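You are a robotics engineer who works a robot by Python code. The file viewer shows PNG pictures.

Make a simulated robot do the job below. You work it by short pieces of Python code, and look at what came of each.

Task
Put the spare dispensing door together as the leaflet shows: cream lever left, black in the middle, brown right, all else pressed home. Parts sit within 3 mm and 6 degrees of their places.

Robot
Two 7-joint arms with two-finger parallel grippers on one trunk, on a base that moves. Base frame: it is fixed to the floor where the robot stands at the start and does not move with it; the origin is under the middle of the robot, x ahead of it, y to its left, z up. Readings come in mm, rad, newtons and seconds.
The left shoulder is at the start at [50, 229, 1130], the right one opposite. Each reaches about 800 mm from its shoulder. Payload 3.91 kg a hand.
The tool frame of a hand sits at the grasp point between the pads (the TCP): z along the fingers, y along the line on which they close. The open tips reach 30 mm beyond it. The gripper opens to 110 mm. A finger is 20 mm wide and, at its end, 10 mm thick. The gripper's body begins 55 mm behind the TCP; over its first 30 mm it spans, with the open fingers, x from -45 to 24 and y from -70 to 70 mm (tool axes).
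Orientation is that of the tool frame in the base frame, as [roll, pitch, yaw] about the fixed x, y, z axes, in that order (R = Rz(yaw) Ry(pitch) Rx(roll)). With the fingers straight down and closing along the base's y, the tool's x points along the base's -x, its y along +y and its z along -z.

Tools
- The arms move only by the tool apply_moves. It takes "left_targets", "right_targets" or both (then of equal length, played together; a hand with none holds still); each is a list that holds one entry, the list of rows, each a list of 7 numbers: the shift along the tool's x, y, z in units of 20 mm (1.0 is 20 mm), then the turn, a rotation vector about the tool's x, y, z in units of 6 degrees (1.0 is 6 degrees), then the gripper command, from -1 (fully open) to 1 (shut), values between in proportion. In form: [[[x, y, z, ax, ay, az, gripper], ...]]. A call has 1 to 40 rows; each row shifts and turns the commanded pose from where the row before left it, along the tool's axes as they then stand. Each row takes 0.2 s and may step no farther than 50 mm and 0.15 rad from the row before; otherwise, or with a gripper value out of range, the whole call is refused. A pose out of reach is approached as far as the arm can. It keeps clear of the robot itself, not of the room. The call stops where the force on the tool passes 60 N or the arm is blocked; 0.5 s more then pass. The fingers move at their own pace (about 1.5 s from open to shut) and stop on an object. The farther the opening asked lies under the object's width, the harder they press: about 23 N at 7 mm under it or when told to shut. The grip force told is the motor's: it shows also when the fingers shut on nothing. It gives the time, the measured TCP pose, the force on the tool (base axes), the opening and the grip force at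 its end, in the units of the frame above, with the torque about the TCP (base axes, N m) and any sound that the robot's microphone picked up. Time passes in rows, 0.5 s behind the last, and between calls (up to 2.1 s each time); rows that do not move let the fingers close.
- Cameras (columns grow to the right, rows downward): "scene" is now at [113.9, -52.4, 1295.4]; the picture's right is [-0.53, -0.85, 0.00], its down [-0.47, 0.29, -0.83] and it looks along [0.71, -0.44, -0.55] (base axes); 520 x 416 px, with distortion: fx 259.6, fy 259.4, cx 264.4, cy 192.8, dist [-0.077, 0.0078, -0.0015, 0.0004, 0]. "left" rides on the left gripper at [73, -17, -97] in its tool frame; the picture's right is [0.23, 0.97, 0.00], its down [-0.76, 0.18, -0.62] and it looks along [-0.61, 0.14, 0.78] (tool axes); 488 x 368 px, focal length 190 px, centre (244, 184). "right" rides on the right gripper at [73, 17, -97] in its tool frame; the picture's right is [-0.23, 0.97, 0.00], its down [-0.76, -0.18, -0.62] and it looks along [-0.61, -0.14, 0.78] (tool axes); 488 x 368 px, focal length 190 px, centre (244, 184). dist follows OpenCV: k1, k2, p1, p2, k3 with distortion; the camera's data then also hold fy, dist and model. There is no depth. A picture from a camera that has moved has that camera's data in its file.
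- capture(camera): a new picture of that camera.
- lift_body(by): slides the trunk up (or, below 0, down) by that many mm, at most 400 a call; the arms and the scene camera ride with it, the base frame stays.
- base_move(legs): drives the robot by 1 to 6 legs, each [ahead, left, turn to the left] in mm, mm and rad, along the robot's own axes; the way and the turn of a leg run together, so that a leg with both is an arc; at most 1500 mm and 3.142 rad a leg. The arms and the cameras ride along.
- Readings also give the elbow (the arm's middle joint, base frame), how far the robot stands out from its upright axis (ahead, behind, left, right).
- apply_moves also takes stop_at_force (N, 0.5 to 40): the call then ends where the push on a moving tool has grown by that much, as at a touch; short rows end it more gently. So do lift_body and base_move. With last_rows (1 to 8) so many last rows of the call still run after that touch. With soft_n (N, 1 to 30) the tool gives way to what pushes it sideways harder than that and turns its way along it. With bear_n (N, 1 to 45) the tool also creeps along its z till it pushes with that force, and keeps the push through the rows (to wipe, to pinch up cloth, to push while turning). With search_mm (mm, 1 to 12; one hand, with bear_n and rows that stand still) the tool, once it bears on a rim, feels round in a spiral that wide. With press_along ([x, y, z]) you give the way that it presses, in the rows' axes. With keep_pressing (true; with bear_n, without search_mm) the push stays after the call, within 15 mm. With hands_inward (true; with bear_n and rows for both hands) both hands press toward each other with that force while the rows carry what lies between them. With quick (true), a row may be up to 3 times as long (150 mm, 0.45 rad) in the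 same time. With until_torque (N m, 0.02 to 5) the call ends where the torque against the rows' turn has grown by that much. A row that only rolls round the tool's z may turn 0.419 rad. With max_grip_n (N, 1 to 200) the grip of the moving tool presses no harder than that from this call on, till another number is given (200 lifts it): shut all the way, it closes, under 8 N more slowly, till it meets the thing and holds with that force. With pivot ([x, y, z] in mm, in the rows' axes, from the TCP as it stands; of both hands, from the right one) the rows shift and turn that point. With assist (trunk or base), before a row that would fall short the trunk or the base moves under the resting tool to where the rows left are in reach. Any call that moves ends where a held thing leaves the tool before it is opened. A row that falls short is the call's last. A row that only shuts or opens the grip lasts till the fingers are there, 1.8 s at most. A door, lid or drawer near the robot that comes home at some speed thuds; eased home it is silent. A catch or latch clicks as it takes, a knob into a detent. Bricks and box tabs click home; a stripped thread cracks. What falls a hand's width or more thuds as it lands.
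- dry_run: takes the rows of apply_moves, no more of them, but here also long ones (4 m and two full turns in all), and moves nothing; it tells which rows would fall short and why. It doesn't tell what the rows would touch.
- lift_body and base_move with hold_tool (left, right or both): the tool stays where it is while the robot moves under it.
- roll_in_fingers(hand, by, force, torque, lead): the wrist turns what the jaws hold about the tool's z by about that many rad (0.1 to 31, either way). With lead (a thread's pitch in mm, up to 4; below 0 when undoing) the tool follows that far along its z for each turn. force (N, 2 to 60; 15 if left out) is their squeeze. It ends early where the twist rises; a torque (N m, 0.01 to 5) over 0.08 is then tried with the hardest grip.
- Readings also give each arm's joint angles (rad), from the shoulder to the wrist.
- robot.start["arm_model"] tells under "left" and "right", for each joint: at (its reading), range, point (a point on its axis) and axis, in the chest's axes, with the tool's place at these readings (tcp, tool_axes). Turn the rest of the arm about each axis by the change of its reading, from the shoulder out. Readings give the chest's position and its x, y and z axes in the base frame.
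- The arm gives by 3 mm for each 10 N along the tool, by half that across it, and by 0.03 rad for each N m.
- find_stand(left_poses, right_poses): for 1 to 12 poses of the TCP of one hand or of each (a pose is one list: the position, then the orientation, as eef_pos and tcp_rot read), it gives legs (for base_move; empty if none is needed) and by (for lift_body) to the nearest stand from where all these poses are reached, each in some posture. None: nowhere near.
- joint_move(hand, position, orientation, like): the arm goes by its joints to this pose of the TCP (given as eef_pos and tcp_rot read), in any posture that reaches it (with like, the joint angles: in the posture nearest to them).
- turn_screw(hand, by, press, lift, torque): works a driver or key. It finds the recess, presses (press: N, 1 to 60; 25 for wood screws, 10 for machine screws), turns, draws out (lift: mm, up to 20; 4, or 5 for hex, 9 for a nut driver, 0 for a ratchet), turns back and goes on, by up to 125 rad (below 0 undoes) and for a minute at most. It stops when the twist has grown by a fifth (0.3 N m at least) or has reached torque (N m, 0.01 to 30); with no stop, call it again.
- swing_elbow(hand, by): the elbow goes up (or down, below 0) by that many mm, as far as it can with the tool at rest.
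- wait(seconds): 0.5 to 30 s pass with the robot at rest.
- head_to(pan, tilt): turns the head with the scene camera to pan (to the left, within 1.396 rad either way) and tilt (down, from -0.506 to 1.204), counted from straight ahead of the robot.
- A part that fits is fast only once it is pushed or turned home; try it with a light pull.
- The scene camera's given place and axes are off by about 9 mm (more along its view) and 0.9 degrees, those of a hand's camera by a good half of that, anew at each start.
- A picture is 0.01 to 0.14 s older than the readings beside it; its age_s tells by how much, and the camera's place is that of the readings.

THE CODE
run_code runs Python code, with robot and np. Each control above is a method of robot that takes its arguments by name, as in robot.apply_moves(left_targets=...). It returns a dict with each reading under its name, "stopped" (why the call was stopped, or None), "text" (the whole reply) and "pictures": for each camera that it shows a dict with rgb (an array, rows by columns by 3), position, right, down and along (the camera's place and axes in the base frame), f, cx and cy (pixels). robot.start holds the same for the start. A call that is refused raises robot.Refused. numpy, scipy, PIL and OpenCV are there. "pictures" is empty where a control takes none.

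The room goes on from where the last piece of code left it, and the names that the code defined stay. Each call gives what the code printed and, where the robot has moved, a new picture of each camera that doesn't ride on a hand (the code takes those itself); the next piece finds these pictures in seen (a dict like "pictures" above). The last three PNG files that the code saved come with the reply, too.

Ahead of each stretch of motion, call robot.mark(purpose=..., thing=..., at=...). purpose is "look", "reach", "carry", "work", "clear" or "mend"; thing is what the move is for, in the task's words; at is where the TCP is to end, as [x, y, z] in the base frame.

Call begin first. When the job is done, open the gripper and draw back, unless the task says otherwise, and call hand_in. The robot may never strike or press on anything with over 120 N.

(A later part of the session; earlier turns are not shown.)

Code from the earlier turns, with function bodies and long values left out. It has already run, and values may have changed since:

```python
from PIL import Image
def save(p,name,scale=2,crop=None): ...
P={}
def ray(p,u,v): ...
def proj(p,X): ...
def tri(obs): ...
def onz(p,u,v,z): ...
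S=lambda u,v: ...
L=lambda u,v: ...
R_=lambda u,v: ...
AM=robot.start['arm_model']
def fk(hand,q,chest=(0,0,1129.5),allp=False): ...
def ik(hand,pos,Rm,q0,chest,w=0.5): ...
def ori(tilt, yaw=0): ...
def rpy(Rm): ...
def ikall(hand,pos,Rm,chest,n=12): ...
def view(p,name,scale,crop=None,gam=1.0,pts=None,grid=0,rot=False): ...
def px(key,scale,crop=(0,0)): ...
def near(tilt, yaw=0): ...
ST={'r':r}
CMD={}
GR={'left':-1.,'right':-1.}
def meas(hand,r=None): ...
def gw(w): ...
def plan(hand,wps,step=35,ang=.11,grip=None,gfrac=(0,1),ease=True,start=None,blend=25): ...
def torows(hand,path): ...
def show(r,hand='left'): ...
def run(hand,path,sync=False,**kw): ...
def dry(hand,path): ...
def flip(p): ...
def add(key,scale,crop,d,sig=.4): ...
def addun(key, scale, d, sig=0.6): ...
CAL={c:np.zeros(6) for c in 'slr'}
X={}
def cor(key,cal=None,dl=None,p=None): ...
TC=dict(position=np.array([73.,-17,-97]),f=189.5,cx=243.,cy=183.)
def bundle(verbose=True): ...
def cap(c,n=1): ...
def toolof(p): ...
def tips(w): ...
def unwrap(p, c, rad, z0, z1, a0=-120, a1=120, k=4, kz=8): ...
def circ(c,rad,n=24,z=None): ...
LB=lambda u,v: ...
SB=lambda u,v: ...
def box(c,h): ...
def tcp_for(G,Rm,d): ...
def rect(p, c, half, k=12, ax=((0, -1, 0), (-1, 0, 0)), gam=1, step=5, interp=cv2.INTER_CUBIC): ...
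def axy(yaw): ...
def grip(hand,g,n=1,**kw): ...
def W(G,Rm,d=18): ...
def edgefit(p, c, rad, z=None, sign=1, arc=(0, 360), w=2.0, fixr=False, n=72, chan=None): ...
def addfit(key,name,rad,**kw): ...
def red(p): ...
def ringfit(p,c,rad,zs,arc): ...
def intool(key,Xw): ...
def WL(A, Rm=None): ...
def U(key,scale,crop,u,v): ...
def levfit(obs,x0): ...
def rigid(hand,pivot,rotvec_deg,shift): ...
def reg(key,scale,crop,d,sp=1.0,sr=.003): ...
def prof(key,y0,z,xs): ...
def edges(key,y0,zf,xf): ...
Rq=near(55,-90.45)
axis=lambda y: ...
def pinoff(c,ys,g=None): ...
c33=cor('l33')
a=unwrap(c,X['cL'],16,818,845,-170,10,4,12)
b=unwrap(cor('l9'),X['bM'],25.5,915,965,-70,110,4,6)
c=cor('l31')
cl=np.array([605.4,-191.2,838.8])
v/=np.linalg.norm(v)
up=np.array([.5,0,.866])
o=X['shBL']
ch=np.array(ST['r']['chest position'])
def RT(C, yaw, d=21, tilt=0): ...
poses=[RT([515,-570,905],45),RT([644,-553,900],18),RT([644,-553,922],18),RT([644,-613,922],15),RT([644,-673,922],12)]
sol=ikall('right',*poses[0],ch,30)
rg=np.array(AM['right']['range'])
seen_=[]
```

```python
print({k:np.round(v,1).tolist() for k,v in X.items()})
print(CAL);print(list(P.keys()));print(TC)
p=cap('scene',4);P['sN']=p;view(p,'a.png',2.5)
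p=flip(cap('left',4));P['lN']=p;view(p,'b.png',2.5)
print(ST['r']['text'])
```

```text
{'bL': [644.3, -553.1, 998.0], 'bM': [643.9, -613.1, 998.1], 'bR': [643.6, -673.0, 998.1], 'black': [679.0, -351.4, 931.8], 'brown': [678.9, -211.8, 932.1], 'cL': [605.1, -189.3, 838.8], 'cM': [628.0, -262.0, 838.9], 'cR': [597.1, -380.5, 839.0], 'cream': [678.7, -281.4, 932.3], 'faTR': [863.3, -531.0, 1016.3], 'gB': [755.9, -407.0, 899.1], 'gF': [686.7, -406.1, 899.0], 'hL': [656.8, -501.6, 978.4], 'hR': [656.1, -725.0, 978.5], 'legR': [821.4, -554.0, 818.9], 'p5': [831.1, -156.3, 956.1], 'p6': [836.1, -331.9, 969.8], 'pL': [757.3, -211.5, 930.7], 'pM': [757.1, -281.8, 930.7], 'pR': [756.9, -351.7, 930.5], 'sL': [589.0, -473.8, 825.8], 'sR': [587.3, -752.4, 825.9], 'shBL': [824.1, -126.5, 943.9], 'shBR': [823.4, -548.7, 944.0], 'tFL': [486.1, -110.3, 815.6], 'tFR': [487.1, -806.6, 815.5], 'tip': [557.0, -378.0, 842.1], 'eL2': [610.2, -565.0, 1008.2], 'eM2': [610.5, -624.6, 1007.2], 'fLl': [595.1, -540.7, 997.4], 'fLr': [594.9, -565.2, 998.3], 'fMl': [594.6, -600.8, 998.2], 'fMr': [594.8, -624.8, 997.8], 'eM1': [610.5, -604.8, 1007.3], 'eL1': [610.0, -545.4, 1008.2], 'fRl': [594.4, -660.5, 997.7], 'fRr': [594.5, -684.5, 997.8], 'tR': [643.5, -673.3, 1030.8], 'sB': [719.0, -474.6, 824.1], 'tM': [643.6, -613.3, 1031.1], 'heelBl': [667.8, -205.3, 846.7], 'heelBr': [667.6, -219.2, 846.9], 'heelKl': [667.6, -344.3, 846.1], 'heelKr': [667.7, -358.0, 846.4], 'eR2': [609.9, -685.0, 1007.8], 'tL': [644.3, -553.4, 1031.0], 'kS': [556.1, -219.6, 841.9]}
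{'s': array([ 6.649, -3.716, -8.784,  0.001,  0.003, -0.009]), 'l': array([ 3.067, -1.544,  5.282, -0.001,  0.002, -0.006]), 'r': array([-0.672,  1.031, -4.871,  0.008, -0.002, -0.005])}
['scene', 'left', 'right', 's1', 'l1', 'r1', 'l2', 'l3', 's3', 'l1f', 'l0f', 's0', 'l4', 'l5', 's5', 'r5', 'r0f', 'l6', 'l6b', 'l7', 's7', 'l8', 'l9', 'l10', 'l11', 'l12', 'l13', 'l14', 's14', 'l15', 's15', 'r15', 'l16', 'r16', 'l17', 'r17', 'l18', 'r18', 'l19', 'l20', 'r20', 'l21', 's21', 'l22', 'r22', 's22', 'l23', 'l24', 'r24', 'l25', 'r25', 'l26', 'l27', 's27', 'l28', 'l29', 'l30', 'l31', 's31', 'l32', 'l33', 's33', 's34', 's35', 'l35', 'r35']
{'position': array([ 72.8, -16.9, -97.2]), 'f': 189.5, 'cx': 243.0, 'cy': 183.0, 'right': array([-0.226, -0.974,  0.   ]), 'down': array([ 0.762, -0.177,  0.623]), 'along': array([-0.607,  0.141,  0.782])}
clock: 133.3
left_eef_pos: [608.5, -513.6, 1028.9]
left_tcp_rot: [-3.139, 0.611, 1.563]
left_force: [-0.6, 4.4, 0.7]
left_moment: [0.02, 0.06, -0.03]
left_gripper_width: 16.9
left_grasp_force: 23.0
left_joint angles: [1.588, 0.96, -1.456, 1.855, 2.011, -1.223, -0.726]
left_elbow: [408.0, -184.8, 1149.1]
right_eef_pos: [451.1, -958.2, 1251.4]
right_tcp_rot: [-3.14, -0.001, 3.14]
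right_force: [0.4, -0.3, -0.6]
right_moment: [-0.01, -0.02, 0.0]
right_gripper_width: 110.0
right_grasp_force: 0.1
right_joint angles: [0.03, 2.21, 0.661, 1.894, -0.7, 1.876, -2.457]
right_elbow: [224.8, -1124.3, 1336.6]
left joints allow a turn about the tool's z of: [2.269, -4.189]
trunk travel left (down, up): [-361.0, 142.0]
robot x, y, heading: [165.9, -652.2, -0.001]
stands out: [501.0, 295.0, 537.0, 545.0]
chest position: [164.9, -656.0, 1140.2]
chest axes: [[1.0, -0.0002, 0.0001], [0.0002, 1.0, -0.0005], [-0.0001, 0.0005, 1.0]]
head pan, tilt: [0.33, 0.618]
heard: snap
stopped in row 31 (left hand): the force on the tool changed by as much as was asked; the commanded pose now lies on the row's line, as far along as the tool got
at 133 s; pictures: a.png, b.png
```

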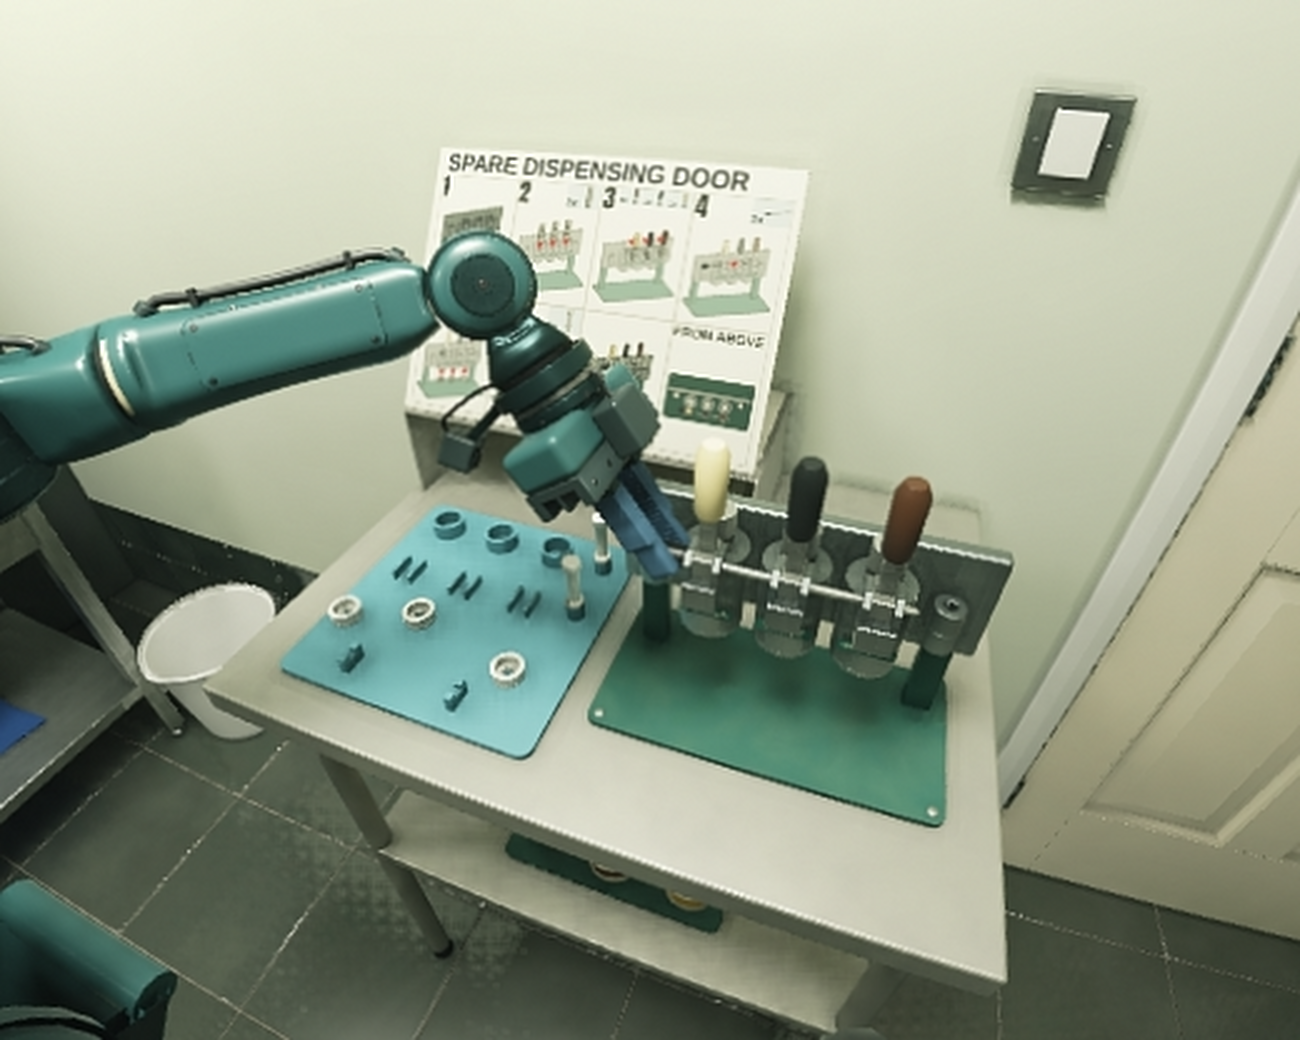

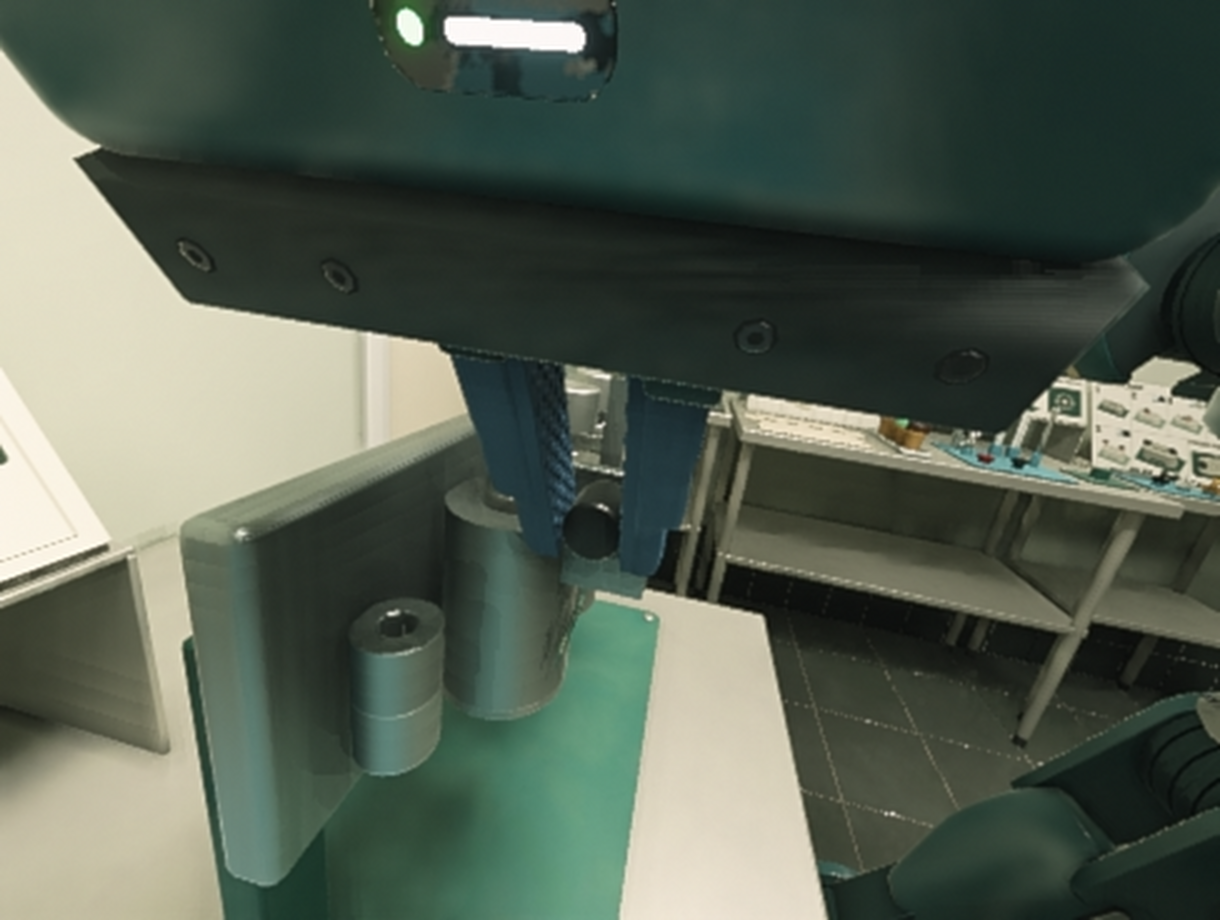

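```python
ch=np.array(ST['r']['chest position'])
qR=np.array(ST['r']['right_joint angles']);qL=np.array(ST['r']['left_joint angles'])
print(np.array(AM['right']['range']))
q0=np.array([0.55,0.513,-1.574,2.115,-0.998,-0.804,-1.606])
for H,psi in [((515,-570,905),45),((520,-520,905),45),((520,-500,905),40),((525,-480,905),45),((520,-520,905),35)]:
    p_,R_=RT(H,psi);q,e=ik('right',p_,R_,q0,ch);pts=fk('right',q,ch,True)[2]
    print(H,psi,q.round(2),round(e,1),'elbow',pts[3].round(),'wrist',pts[5].round())
    Rl=near(90,psi-90);pl=np.array(H)+[0,0,-12+1+30];q,e=ik('left',pl,Rl,qL,ch);pts=fk('left',q,ch,True)[2]
    print('    left',q.round(2),round(e,1),'elbow',pts[3].round(),'wrist',pts[5].round())
for n in ['cR','cM','cL']:
    Rl=near(90,-45);pl=np.r_[X[n][:2],857.5];q,e=ik('left',pl,Rl,qL,ch);pts=fk('left',q,ch,True)[2]
    print(n,q.round(2),round(e,1),'elbow',pts[3].round(),'wrist',pts[5].round())
for Cc,psi in [((644.4,-553.1,921),18),((644.1,-612.8,921),15),((643.8,-672.6,921),12),((644.4,-553.1,921),30),((644.1,-612.8,921),30),((643.8,-672.6,921),30)]:
    p_,R_=RT(Cc,psi);q,e=ik('right',p_,R_,q0,ch);pts=fk('right',q,ch,True)[2]
    print(Cc,psi,q.round(2),round(e,1),'elbow',pts[3].round(),'wrist',pts[5].round())
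# sweep
for T in [RT((490,-560,940),45,tilt=3),RT((480,-600,960),40,tilt=10)]:
    q1,e=ik('right',T[0],T[1],q0,ch);print('target',T[0].round(),q1.round(2),e)
    for s in np.linspace(0,1,11):
        p_,R_,pts=fk('right',qR+(q1-qR)*s,ch,True)
        print(round(s,1),'tcp',p_.round(),'tip',(p_+30*R_[:,2]).round(),'z',R_[:,2].round(2),'x',R_[:,0].round(2),'wrist',pts[5].round(),'elbow',pts[3].round())
```

```text
[[-1.152  2.967]
 [-0.401  2.566]
 [-2.566  2.566]
 [ 0.035  2.513]
 [-2.862  2.862]
 [-2.007  2.007]
 [-3.002  3.002]]
(515, -570, 905) 45 [ 0.55  0.51 -1.57  2.11 -1.   -0.8  -1.61] 0.0 elbow [  361. -1020.   901.] wrist [ 366. -719.  892.]
    left [ 1.63  0.58 -1.72  2.12  1.55 -1.44  0.75] 0.0 elbow [ 485. -274. 1153.] wrist [ 515. -570. 1114.]
(520, -520, 905) 45 [ 0.56  0.34 -1.57  2.   -0.94 -0.84 -1.67] 0.0 elbow [ 375. -970.  888.] wrist [ 371. -669.  892.]
    left [ 1.61  0.76 -1.71  2.17  1.53 -1.46  0.63] 0.0 elbow [ 454. -229. 1147.] wrist [ 520. -520. 1114.]
(520, -500, 905) 40 [ 0.52  0.23 -1.57  1.93 -0.96 -0.94 -1.72] 0.0 elbow [ 367. -936.  874.] wrist [ 358. -636.  892.]
    left [ 1.6   0.83 -1.7   2.19  1.53 -1.47  0.49] 0.0 elbow [ 439. -212. 1145.] wrist [ 520. -500. 1114.]
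(525, -480, 905) 45 [ 0.57  0.21 -1.57  1.88 -0.91 -0.85 -1.69] 0.0 elbow [ 382. -930.  882.] wrist [ 376. -629.  892.]
    left [ 1.59  0.89 -1.69  2.19  1.52 -1.48  0.51] 0.0 elbow [ 425. -198. 1143.] wrist [ 525. -480. 1114.]
(520, -520, 905) 35 [ 0.47  0.24 -1.55  1.96 -1.   -1.02 -1.73] 0.0 elbow [ 354. -941.  868.] wrist [ 347. -641.  892.]
    left [ 1.61  0.76 -1.71  2.17  1.53 -1.46  0.46] 0.0 elbow [ 454. -229. 1147.] wrist [ 520. -520. 1114.]
cR [ 1.46  1.02 -1.73  1.86  1.44 -1.34  0.07] 0.0 elbow [ 392. -173. 1118.] wrist [ 597. -381. 1048.]
cM [ 1.47  1.15 -1.73  1.6   1.52 -1.32 -0.33] 0.0 elbow [ 358. -152. 1122.] wrist [ 628. -262. 1048.]
cL [ 1.45  1.29 -1.71  1.54  1.54 -1.31 -0.53] 0.0 elbow [ 320. -135. 1124.] wrist [ 605. -189. 1048.]
(644.4, -553.1, 921) 18 [ 0.59  0.15 -1.38  1.75 -0.89 -1.12 -1.72] 0.0 elbow [ 390. -913.  885.] wrist [ 444. -618.  908.]
(644.1, -612.8, 921) 15 [ 0.57  0.31 -1.36  1.89 -0.89 -1.15 -1.7 ] 0.0 elbow [ 380. -961.  888.] wrist [ 440. -667.  908.]
(643.8, -672.6, 921) 12 [ 0.55  0.47 -1.34  2.   -0.89 -1.17 -1.66] 0.0 elbow [  367. -1009.   899.] wrist [ 437. -716.  908.]
(644.4, -553.1, 921) 30 [ 0.67  0.29 -1.42  1.81 -0.82 -0.91 -1.65] 0.0 elbow [ 406. -954.  905.] wrist [ 462. -659.  908.]
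(644.1, -612.8, 921) 30 [ 0.67  0.48 -1.41  1.94 -0.83 -0.86 -1.59] 0.0 elbow [  393. -1011.   919.] wrist [ 461. -718.  908.]
(643.8, -672.6, 921) 30 [ 0.66  0.68 -1.39  2.03 -0.87 -0.8  -1.48] 0.0 elbow [  373. -1064.   941.] wrist [ 461. -778.  908.]
target [ 475. -575.  928.] [ 0.6   0.47 -1.61  2.26 -0.79 -0.96 -1.82] 0.001201737789932544
0.0 tcp [ 451. -959. 1250.] tip [ 451. -959. 1220.] z [-0. -0. -1.] x [-1.  0.  0.] wrist [ 451. -959. 1440.] elbow [  225. -1127.  1335.]
0.1 tcp [ 492. -968. 1199.] tip [ 495. -958. 1171.] z [ 0.1   0.31 -0.95] x [-0.98  0.19 -0.04] wrist [  474. -1026.  1379.] elbow [  220. -1158.  1288.]
0.2 tcp [ 532. -965. 1150.] tip [ 538. -948. 1125.] z [ 0.21  0.56 -0.8 ] x [-0.93  0.36  0.01] wrist [  492. -1071.  1302.] elbow [  221. -1181.  1235.]
0.3 tcp [ 567. -948. 1101.] tip [ 576. -927. 1083.] z [ 0.32  0.73 -0.61] x [-0.85  0.5   0.15] wrist [  506. -1086.  1217.] elbow [  227. -1193.  1179.]
0.4 tcp [ 594. -918. 1056.] tip [ 607. -894. 1043.] z [ 0.42  0.81 -0.4 ] x [-0.76  0.56  0.33] wrist [  514. -1072.  1132.] elbow [  239. -1194.  1123.]
0.5 tcp [ 613. -874. 1015.] tip [ 628. -849. 1008.] z [ 0.51  0.83 -0.22] x [-0.65  0.55  0.53] wrist [  515. -1031.  1057.] elbow [  257. -1184.  1069.]
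0.6 tcp [ 618. -817.  981.] tip [ 635. -793.  978.] z [ 0.59  0.8  -0.09] x [-0.52  0.47  0.71] wrist [ 505. -969.  998.] elbow [  278. -1164.  1020.]
0.7 tcp [ 607. -752.  955.] tip [ 626. -729.  955.] z [ 0.65  0.76 -0.01] x [-0.39  0.35  0.86] wrist [ 483. -896.  958.] elbow [  302. -1135.   978.]
0.8 tcp [ 579. -685.  939.] tip [ 599. -663.  939.] z [0.69 0.72 0.01] x [-0.24  0.22  0.95] wrist [ 448. -823.  937.] elbow [  327. -1098.   944.]
0.9 tcp [ 534. -623.  931.] tip [ 555. -602.  930.] z [ 0.71  0.71 -0.01] x [-0.1   0.11  0.99] wrist [ 399. -758.  932.] elbow [  352. -1054.   919.]
1.0 tcp [ 475. -575.  928.] tip [ 496. -554.  927.] z [ 0.71  0.71 -0.05] x [0.04 0.04 1.  ] wrist [ 341. -709.  938.] elbow [  375. -1006.   903.]
target [ 462. -615.  951.] [ 0.62  0.52 -1.6   2.46 -0.61 -1.19 -1.97] 0.0021032091509920895
0.0 tcp [ 451. -959. 1250.] tip [ 451. -959. 1220.] z [-0. -0. -1.] x [-1.  0.  0.] wrist [ 451. -959. 1440.] elbow [  225. -1127.  1335.]
0.1 tcp [ 490. -959. 1198.] tip [ 493. -949. 1170.] z [ 0.09  0.32 -0.94] x [-0.99  0.16 -0.05] wrist [  472. -1020.  1377.] elbow [  220. -1158.  1289.]
0.2 tcp [ 527. -947. 1152.] tip [ 533. -930. 1129.] z [ 0.21  0.59 -0.78] x [-0.95  0.32 -0.01] wrist [  488. -1058.  1301.] elbow [  220. -1180.  1238.]
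0.3 tcp [ 559. -925. 1112.] tip [ 568. -902. 1095.] z [ 0.32  0.76 -0.56] x [-0.88  0.45  0.11] wrist [  498. -1069.  1220.] elbow [  226. -1192.  1184.]
0.4 tcp [ 584. -893. 1078.] tip [ 597. -868. 1068.] z [ 0.43  0.84 -0.33] x [-0.8   0.53  0.29] wrist [  502. -1052.  1141.] elbow [  238. -1195.  1130.]
0.5 tcp [ 600. -852. 1047.] tip [ 616. -827. 1043.] z [ 0.53  0.83 -0.14] x [-0.69  0.52  0.5 ] wrist [  499. -1011.  1073.] elbow [  255. -1187.  1077.]
0.6 tcp [ 604. -804. 1021.] tip [ 623. -781. 1021.] z [ 0.63  0.78 -0.  ] x [-0.56  0.45  0.7 ] wrist [ 485. -953. 1022.] elbow [  276. -1169.  1030.]
0.7 tcp [ 593. -752.  998.] tip [ 614. -730.  999.] z [0.7  0.71 0.04] x [-0.4   0.34  0.86] wrist [ 460. -887.  989.] elbow [  300. -1142.   988.]
0.8 tcp [ 565. -698.  979.] tip [ 587. -678.  979.] z [0.75 0.66 0.02] x [-0.22  0.22  0.95] wrist [ 422. -823.  975.] elbow [  326. -1107.   954.]
0.9 tcp [ 520. -650.  963.] tip [ 543. -631.  961.] z [ 0.77  0.64 -0.06] x [-0.03  0.14  0.99] wrist [ 374. -770.  975.] elbow [  352. -1067.   929.]
1.0 tcp [ 462. -615.  951.] tip [ 485. -596.  946.] z [ 0.75  0.63 -0.17] x [0.13 0.11 0.98] wrist [ 319. -735.  984.] elbow [  376. -1022.   913.]
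at 133 s; pictures: none, as the robot has not moved
```

```python
def gripper_pts(w=110,hand='right'):
    s=1 if hand=='right' else -1
    pts=[]
    for sy in (-1,1):
        for x in (-10,10):
            for z,t in ((30,10),(10,18),(-20,20),(-55,22)):
                pts+= [(x,sy*w/2,z),(x,sy*(w/2+t),z)]
        for x in (-45,-10,24):
            for z in (-55,-85,-120): pts.append((x,sy*70,z))
    for x in (-45,24):
        for y in (-35,0,35):
            for z in (-55,-85,-120): pts.append((x,y,z))
    for dx in (-16,16):
        for dy in (-16,16):
            for dz in (-24,14): pts.append((73+dx,17*s+dy,-97+dz))
    for a in np.linspace(0,2*np.pi,8,endpoint=False):
        for z in (-150,-190,-230): pts.append((50*np.cos(a),50*np.sin(a),z))
    return np.array(pts,float)
BOX={'table':((487,-807,700),(1000,-110,819)),'plate':((575,-765,819),(740,-460,824)),'back':((672,-756,925),(700,-470,1015)),
 'barrels':((618,-699,923),(672,-527,998)),'ledges':((594,-686,978),(620,-520,1019)),'levers':((598,-686,1019),(660,-540,1104)),
 'bossL':((644,-514,930),(672,-489,979)),'bossR':((644,-738,930),(672,-712,979)),'postL':((684,-500,824),(715,-470,1000)),'postR':((684,-756,824),(715,-726,1000)),
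 'gF':((677,-415,826),(696,-397,899)),'gB':((747,-416,826),(765,-398,899)),'leaf':((824,-548,943),(1000,-125,1250))}
def clear(pos,Rm,w=110,hand='right',skip=()):
    W=pos+gripper_pts(w,hand)@Rm.T;best=(1e9,None)
    for n,(a,b) in BOX.items():
        if n in skip: continue
        d=np.linalg.norm(np.maximum(np.maximum(np.array(a)-W,W-np.array(b)),0),axis=1).min()
        if d<best[0]: best=(round(float(d),1),n)
    return best
for x,y,z,psi,t in [(490,-800,925,45,3),(470,-760,925,45,3),(450,-720,925,45,3),(440,-680,925,45,3),(420,-640,925,45,3),(430,-700,930,60,3),(440,-660,930,60,3),(480,-850,925,35,3),(460,-780,925,35,3),(440,-740,925,35,3)]:
    T=(np.array([x,y,z],float),ori(t,psi));q1,e=ik('right',T[0],T[1],q0,ch)
    cl=[];dev=[];zs=[]
    for s in np.linspace(0,1,41):
        p_,R_=fk('right',qR+(q1-qR)*s,ch);cl.append(clear(p_,R_));a=meas('right')[0];d=(T[0]-a)/np.linalg.norm(T[0]-a);dev.append(np.linalg.norm(np.cross(p_-a,d)));zs.append(p_[2])
    print((x,y,z,psi),q1.round(2),round(e,1),min(cl),'dev',round(max(dev)),'zmin',round(min(zs)),'wrist',fk('right',q1,ch,True)[2][5].round())
```

```text
(490, -800, 925, 45) [ 0.61  1.37 -1.57  2.42 -1.51 -0.59 -0.85] 0.0 (54.1, 'table') dev 158 zmin 916 wrist [ 356. -934.  935.]
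(470, -760, 925, 45) [ 0.54  1.23 -1.57  2.47 -1.32 -0.65 -1.16] 0.0 (51.4, 'table') dev 156 zmin 916 wrist [ 336. -894.  935.]
(450, -720, 925, 45) [ 0.41  1.07 -1.52  2.48 -1.21 -0.7  -1.41] 3.3 (47.2, 'table') dev 164 zmin 913 wrist [ 317. -854.  931.]
(440, -680, 925, 45) [ 0.48  0.89 -1.64  2.48 -1.07 -0.83 -1.62] 0.0 (47.7, 'table') dev 171 zmin 920 wrist [ 306. -814.  935.]
(420, -640, 925, 45) [ 0.45  0.71 -1.68  2.45 -1.04 -0.94 -1.76] 0.0 (35.6, 'table') dev 191 zmin 916 wrist [ 286. -774.  935.]
(430, -700, 930, 60) [ 0.54  1.11 -1.57  2.48 -1.28 -0.43 -1.27] 0.5 (47.7, 'table') dev 176 zmin 913 wrist [ 335. -864.  939.]
(440, -660, 930, 60) [ 0.62  0.93 -1.61  2.44 -1.   -0.51 -1.53] 0.0 (48.5, 'ledges') dev 167 zmin 928 wrist [ 345. -824.  940.]
(480, -850, 925, 35) [ 0.53  1.49 -1.61  2.45 -1.54 -0.77 -0.83] 0.0 (58.9, 'table') dev 147 zmin 914 wrist [ 325. -959.  935.]
(460, -780, 925, 35) [ 0.34  1.22 -1.5   2.48 -1.37 -0.83 -1.22] 8.3 (39.2, 'table') dev 158 zmin 907 wrist [ 308. -890.  924.]
(440, -740, 925, 35) [ 0.24  1.04 -1.49  2.48 -1.33 -0.88 -1.44] 11.6 (28.7, 'table') dev 174 zmin 899 wrist [ 287. -848.  920.]
at 133 s; pictures: none, as the robot has not moved
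```

```python
p0,R0=CMD['left']
robot.mark(purpose='clear',thing='pin',at=[611,-489,1064])
r=run('left',[(p0+[0,1.0,0],R0,gw(29)),(p0+[0,1.0,0],R0,gw(29))])
RC=near(90,-45)
above=np.r_[X['cR'][:2],905.]
p1=p0-45*R0[:,2]
path=plan('left',[(p1,R0),(np.r_[606,-430,1010],near(70,-70)),(above,RC)],grip=gw(44),gfrac=(.3,.8))
print(min([clear(q,Q,40,'left') for q,Q,g in path[3:]]),len(path))
print([clear(q,Q,40,'left') for q,Q,g in path])
dry('left',path)
```

```text
t=134.5 left pos [ 608.4 -513.6 1028.9] cmd [ 610.6 -513.6 1027.4] rot err deg [-0.  0. -0.] F [-0.6, -0.4, -0.1] M [-0.01, 0.0, -0.01] w 28.8 gf 0.0 stopped None
   | left joints allow a turn about the tool's z of: [2.269, -4.189]
(29.9, 'back') 13
[(3.6, 'ledges'), (16.9, 'ledges'), (22.7, 'ledges'), (30.2, 'ledges'), (29.9, 'back'), (38.1, 'back'), (49.6, 'back'), (57.6, 'back'), (54.7, 'gF'), (47.5, 'gF'), (51.1, 'gF'), (55.5, 'gF'), (56.0, 'table')]
13 rows: every row is in reach
at 135 s; pictures: scene
```

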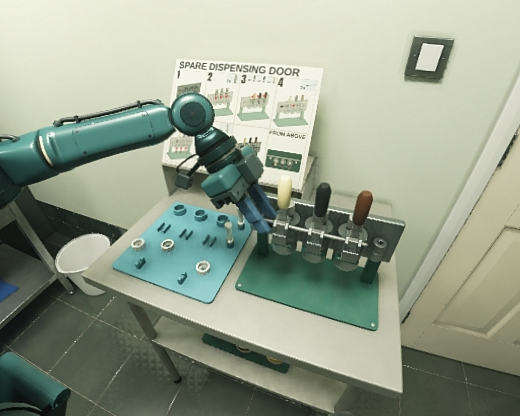

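```python
robot.mark(purpose='reach',thing='cap',at=[597,-381,857])
r=run('left',path)
print(r['left_joint angles'],r['chest position'])
P['l40']=flip(cap('left',4));P['s40']=cap('scene',4)
c=cor('l40');print(toolof(P['l40'])[0])
view(P['l40'],'a.png',2.5,pts=proj(c,np.r_[circ(X['cR'],15.75),circ(X['cM'],15.75),[X['gF']],[X['hL']]]))
view(P['s40'],'b.png',4,(190,150,430,340))
```

```text
t=137.5 left pos [ 595.9 -379.7  905.7] cmd [ 597.1 -380.5  905. ] rot err deg [ 0.3  0.2 -0.1] F [-0.7, 0.1, 0.2] M [0.02, 0.03, 0.0] w 44.1 gf 0.2 stopped None
   | left joints allow a turn about the tool's z of: [2.967, -2.793]
[1.574, 1.049, -1.702, 1.908, 1.529, -1.456, 0.075] [164.7, -656.5, 1135.3]
[ 597.046 -379.045  907.345]
at 138 s; pictures: scene, a.png, b.png
```

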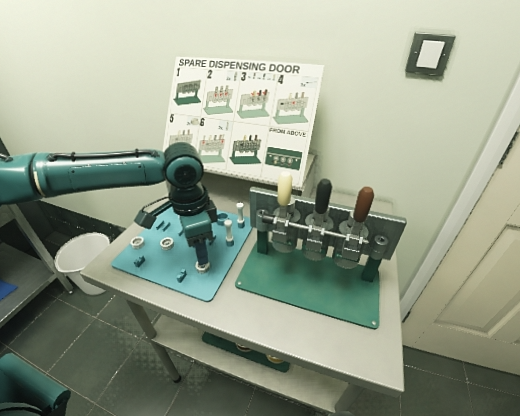

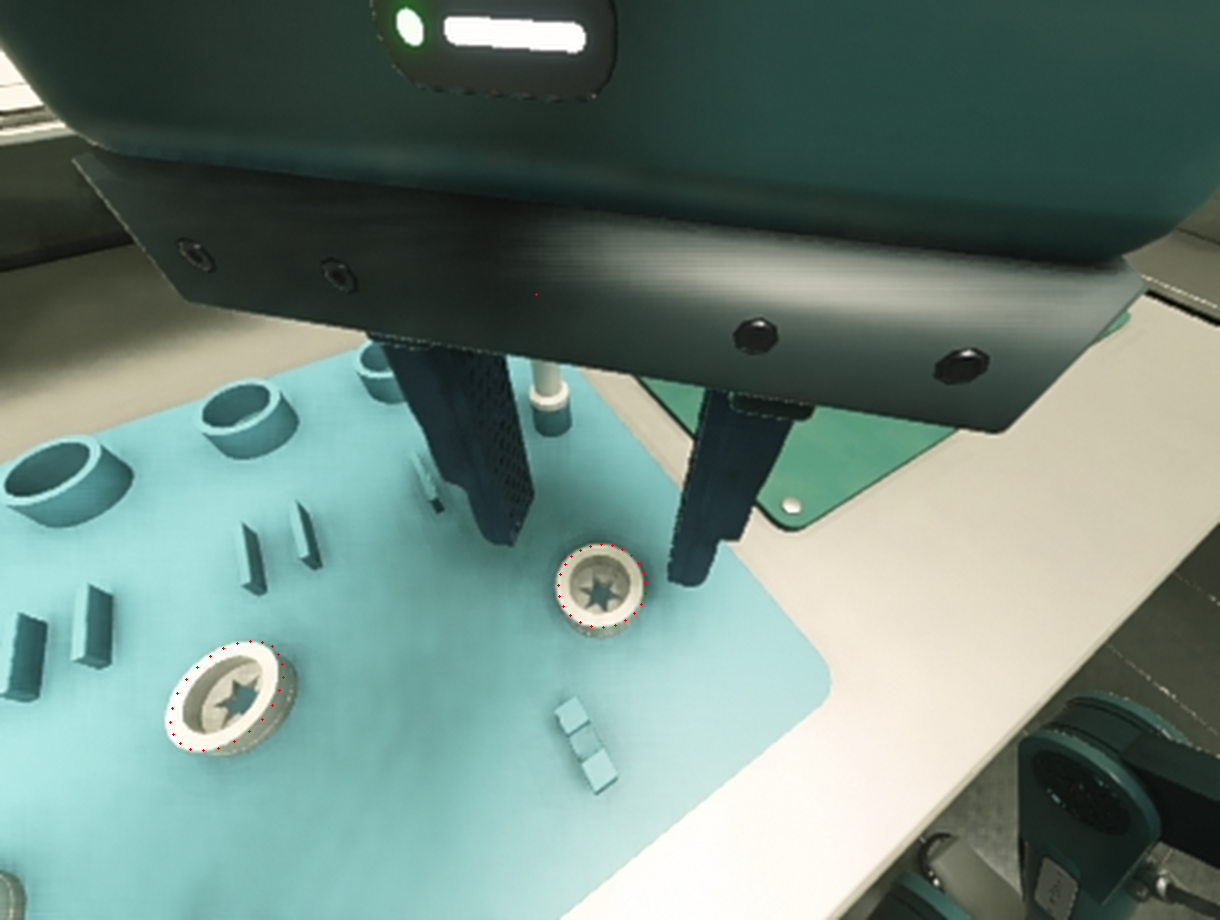

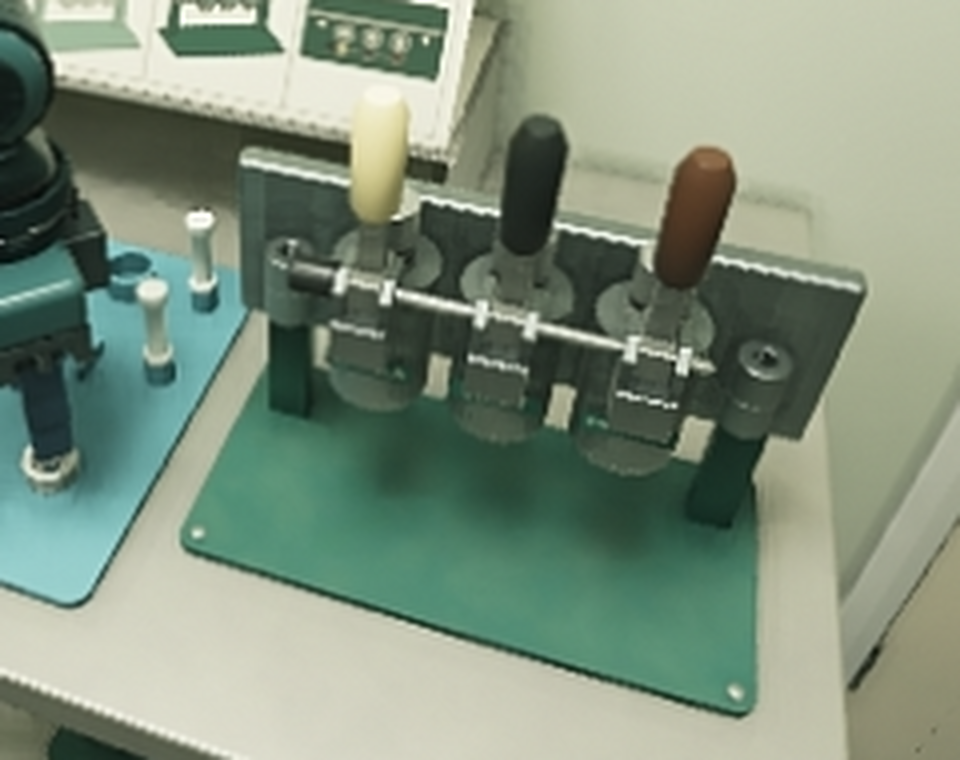

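```python
c=cor('l40');red=P['l40']['rgb'][...,0].astype(np.float32)
e1=edgefit(c,X['cR'],15.6,sign=-1,chan=red,arc=(90,360));e2=edgefit(c,X['cR'],11,sign=1,w=1.5);print(e1,e2)
t=intool('l40',e1[0])[0];print('cap top in tool',t,intool('l40',e2[0]))
print(edgefit(c,X['cM'],11,sign=1,w=2))
p0,R0=CMD['left']
tgt=p0+R0@np.array([t[0],t[1],t[2]-21.0]);print(tgt)
```

```text
(array([ 597.821, -379.76 ,  839.027]), np.float64(15.769825361626872), np.float64(0.09916101612960462)) (array([ 597.884, -379.866,  839.027]), np.float64(11.172043318039417), np.float64(0.19478699580554726))
cap top in tool [-1.312 -0.031 68.303] [[-1.431 -0.061 68.302]]
(array([ 628.686, -260.465,  838.858]), np.float64(11.074653641632556), np.float64(0.4814576815196854))
[ 598.018 -381.444  857.697]
at 138 s; pictures: none, as the robot has not moved
```

```python
robot.mark(purpose='reach',thing='cap',at=[597.7,-381,859])
r=run('left',plan('left',[np.array([597.7,-381.0,859.0])],step=20))
r=grip('left',1)
P['l41']=flip(cap('left',4));view(P['l41'],'a.png',6,(170,130,320,290))
```

```text
t=138.8 left pos [ 595.7 -379.9  859.9] cmd [ 597.7 -381.   859. ] rot err deg [ 0.2  0.1 -0.1] F [0.4, 0.5, 0.5] M [0.03, -0.04, 0.0] w 44.1 gf 0.1 stopped None
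   | left joints allow a turn about the tool's z of: [2.967, -2.793]
t=139.8 left pos [ 595.2 -379.9  860.7] cmd [ 597.7 -381.   859. ] rot err deg [ 0.1  0.  -0.1] F [0.1, 0.5, -0.9] M [-0.01, -0.03, 0.04] w 29.7 gf 23.3 stopped None
   | left joints allow a turn about the tool's z of: [2.967, -2.793]
at 140 s; pictures: scene, a.png
```

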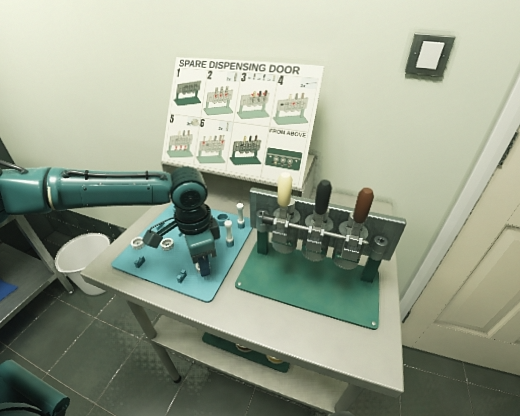

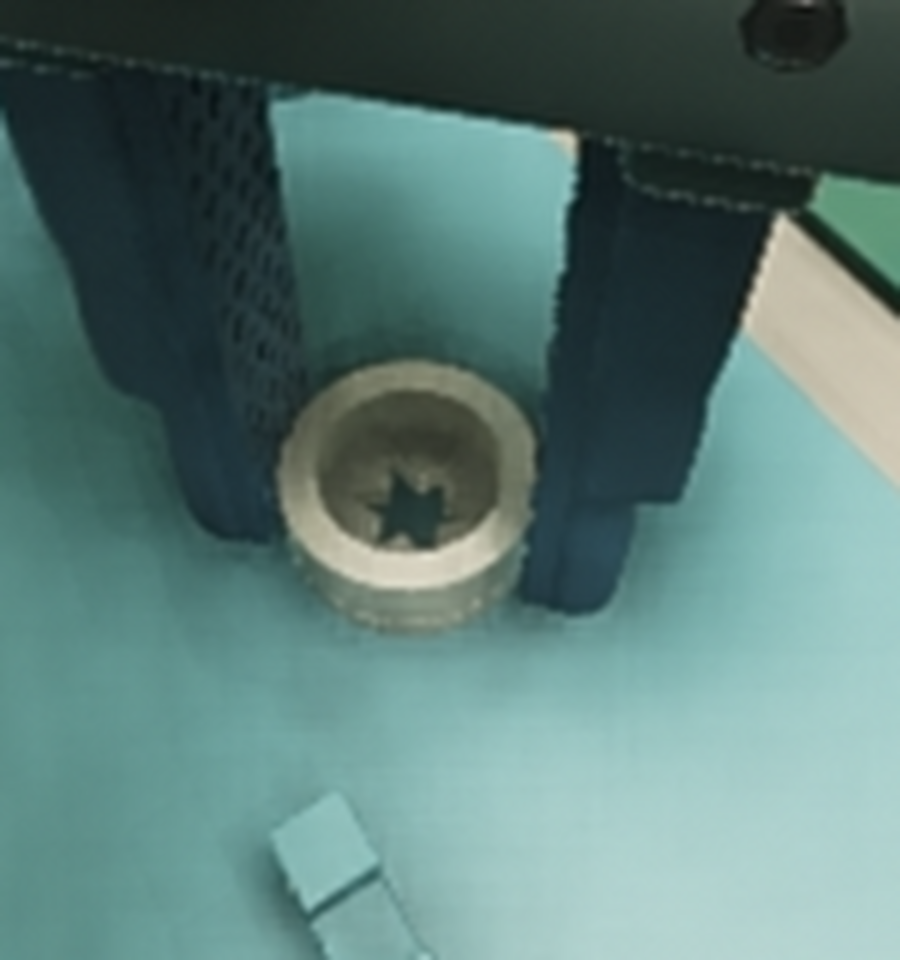

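```python
def tcam(key):
    # picture with its camera given in the hand's own tool axes
    h=key[0];t=dict(TCS[h]);p=dict(P[key]);p.update({k:t[k] for k in ('position','right','down','along')})
    return cor(h,None,np.zeros(6),p)
TCS={'l':TC}
def capintool(key,guess,zs):
    c=tcam(key);red=P[key]['rgb'][...,0].astype(np.float32)
    for z in zs:
        print(z,edgefit(c,[guess[0],guess[1],z],11,sign=1,w=1.5),edgefit(c,[guess[0],guess[1],z],15.7,sign=-1,w=1.2,chan=red,arc=(-110,110)))
capintool('l41',(0,0),(20,21.5,23))
def run2(pl,pr,**kw):
    n=max(len(pl),len(pr));assert n<=40
    pl=list(pl)+[pl[-1]]*(n-len(pl));pr=list(pr)+[pr[-1]]*(n-len(pr))
    r=robot.apply_moves(left_targets=[torows('left',pl)],right_targets=[torows('right',pr)],**kw);ST['r']=r
    for h,p in (('left',pl),('right',pr)):
        CMD[h]=(p[-1][0],p[-1][1]);GR[h]=p[-1][2];show(r,h)
        if r['stopped']: CMD[h]=meas(h)
    return r
def hold(hand,n): return [(CMD[hand][0],CMD[hand][1],GR[hand])]*n
TR=(np.array([440.,-660,930]),ori(3,60))
ch=np.array(ST['r']['chest position']);q1,e=ik('right',TR[0],TR[1],q0,ch);print(q1.round(2),e,rpy(TR[1]))
robot.mark(purpose='reach',thing='cap',at=[440,-660,930])
r=robot.joint_move(hand='right',position=[float(a) for a in TR[0]],orientation=rpy(TR[1]),like=[float(a) for a in q1]);ST['r']=r
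CMD['right']=TR;show(r,'right');print(r['right_joint angles'],r['chest position']);show(r,'left')
```

```text
20 (array([ 1.226, -0.049, 20.   ]), np.float64(10.923206785396987), np.float64(0.14854697288344118)) (array([ 0.901,  0.033, 20.   ]), np.float64(14.993930763644396), np.float64(0.2379212582903079))
21.5 (array([ 0.351,  0.195, 21.5  ]), np.float64(11.06672400740828), np.float64(0.15151398147026143)) (array([ 0.024,  0.284, 21.5  ]), np.float64(15.193365714230518), np.float64(0.2433064690834426))
23 (array([-0.523,  0.444, 23.   ]), np.float64(11.211094378450134), np.float64(0.15235453930813259)) (array([-0.854,  0.532, 23.   ]), np.float64(15.391458539847175), np.float64(0.247116976036334))
[ 0.63  0.93 -1.62  2.45 -0.98 -0.52 -1.54] 0.0010653578948615404 [3.1415926535897927, -1.5184364492350668, 1.0471975511965979]
t=144.1 right pos [ 440.9 -659.7  930.4] cmd [ 440. -660.  930.] rot err deg [-0.   0.2  0. ] F [0.0, -0.2, -0.8] M [-0.01, 0.03, -0.04] w 110.0 gf 0.1 stopped None
[0.606, 0.939, -1.583, 2.466, -0.934, -0.504, -1.583] [166.3, -655.3, 1132.9]
t=144.1 left pos [ 595.2 -380.   860.6] cmd [ 597.7 -381.   859. ] rot err deg [ 0.1  0.  -0.1] F [0.1, 0.5, 0.6] M [0.01, 0.01, 0.0] w 29.7 gf 23.0 stopped None
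at 144 s; pictures: scene
```

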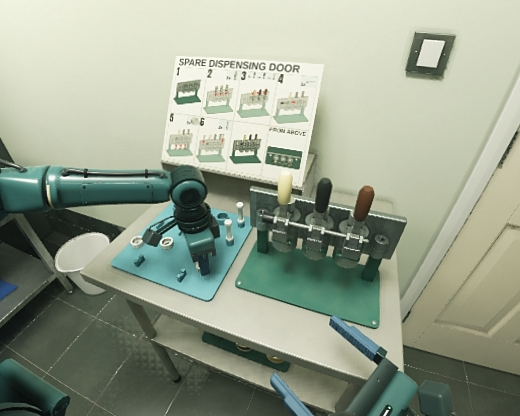

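```python
P['r42']=flip(cap('right',4))
H=np.array([512.,-515,905]);PSI=45
LH=(H+[0,0,21.7],RC)
pr_,RR=RT(H,PSI);pr_=pr_+[0,0,1.0]   # finger's top edge 2 mm under the cap's top
PRE=(pr_-45*RR[:,2],RR)
pl=plan('left',[CMD['left'][0]+[0,0,45],LH],step=30)
pr=plan('right',[PRE],step=22,ang=.06,grip=gw(52))
print(len(pl),len(pr),min(clear(q,Q,30,'left') for q,Q,g in pl[2:]),min(clear(q,Q,110,'right') for q,Q,g in pr))
n=max(len(pl),len(pr));pl=pl+[pl[-1]]*(n-len(pl));pr=pr+[pr[-1]]*(n-len(pr))
print(robot.dry_run(left_targets=[torows('left',pl)],right_targets=[torows('right',pr)])['text'])
view(flip(cor('r42')),'a.png',2.5,pts=proj(flip(cor('r42')),np.r_[circ((644.4,-553.1,923),25.5),circ((644.1,-612.8,923),25.5),circ((643.8,-672.6,923),25.5),circ((644.4,-553.1,913.5),10.5),circ((644.1,-612.8,913.5),10.5),circ((643.8,-672.6,913.5),10.5)]))
```

```text
9 7 (21.5, 'ledges') (31.0, 'table')
every row is in reach
at 144 s; pictures: scene, a.png
```

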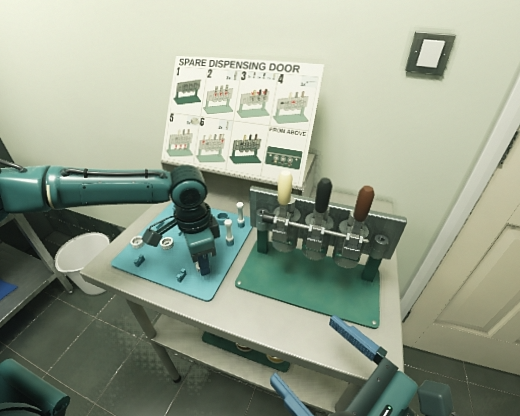

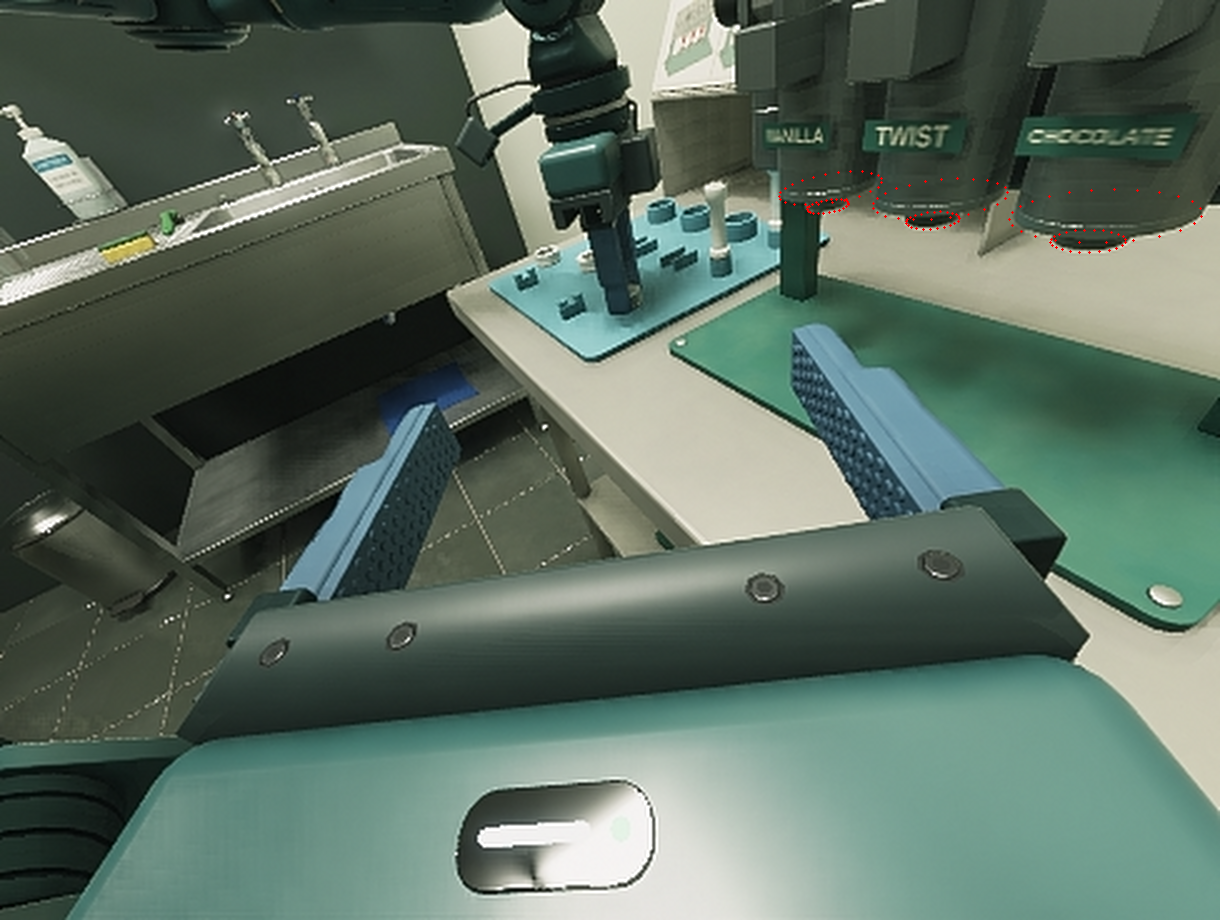

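```python
robot.mark(purpose='carry',thing='cap',at=[512,-515,927])
r=run2(pl,pr)
P['r43']=flip(cap('right',4));P['l43']=flip(cap('left',4));P['s43']=cap('scene',4)
c=flip(cor('r43'))
view(c,'a.png',2.5,pts=proj(c,np.r_[circ(H,15.75),circ(H-[0,0,12],15.75),circ((644.4,-553.1,923),25.5),circ((644.4,-553.1,913.5),10.5)]))
view(P['l43'],'b.png',2.5)
view(P['s43'],'c.png',4,(150,200,400,416))
```

```text
t=146.3 left pos [ 509.9 -515.3  928.6] cmd [ 512.  -515.   926.7] rot err deg [ 0.2  0.1 -0.1] F [-0.2, 0.0, 0.1] M [0.0, -0.01, 0.0] w 29.7 gf 22.7 stopped None
   | left joints allow a turn about the tool's z of: [3.491, -2.269]
   | right joints allow a turn about the tool's z of: [1.222, -2.094]
t=146.3 right pos [ 465.6 -561.7  893.6] cmd [ 465.3 -561.7  893. ] rot err deg [0.1 0.3 0.1] F [0.1, -0.8, -0.7] M [-0.02, 0.01, 0.0] w 51.7 gf 0.0 stopped None
   | left joints allow a turn about the tool's z of: [3.491, -2.269]
   | right joints allow a turn about the tool's z of: [1.222, -2.094]
at 146 s; pictures: scene, a.png, b.png, c.png
```

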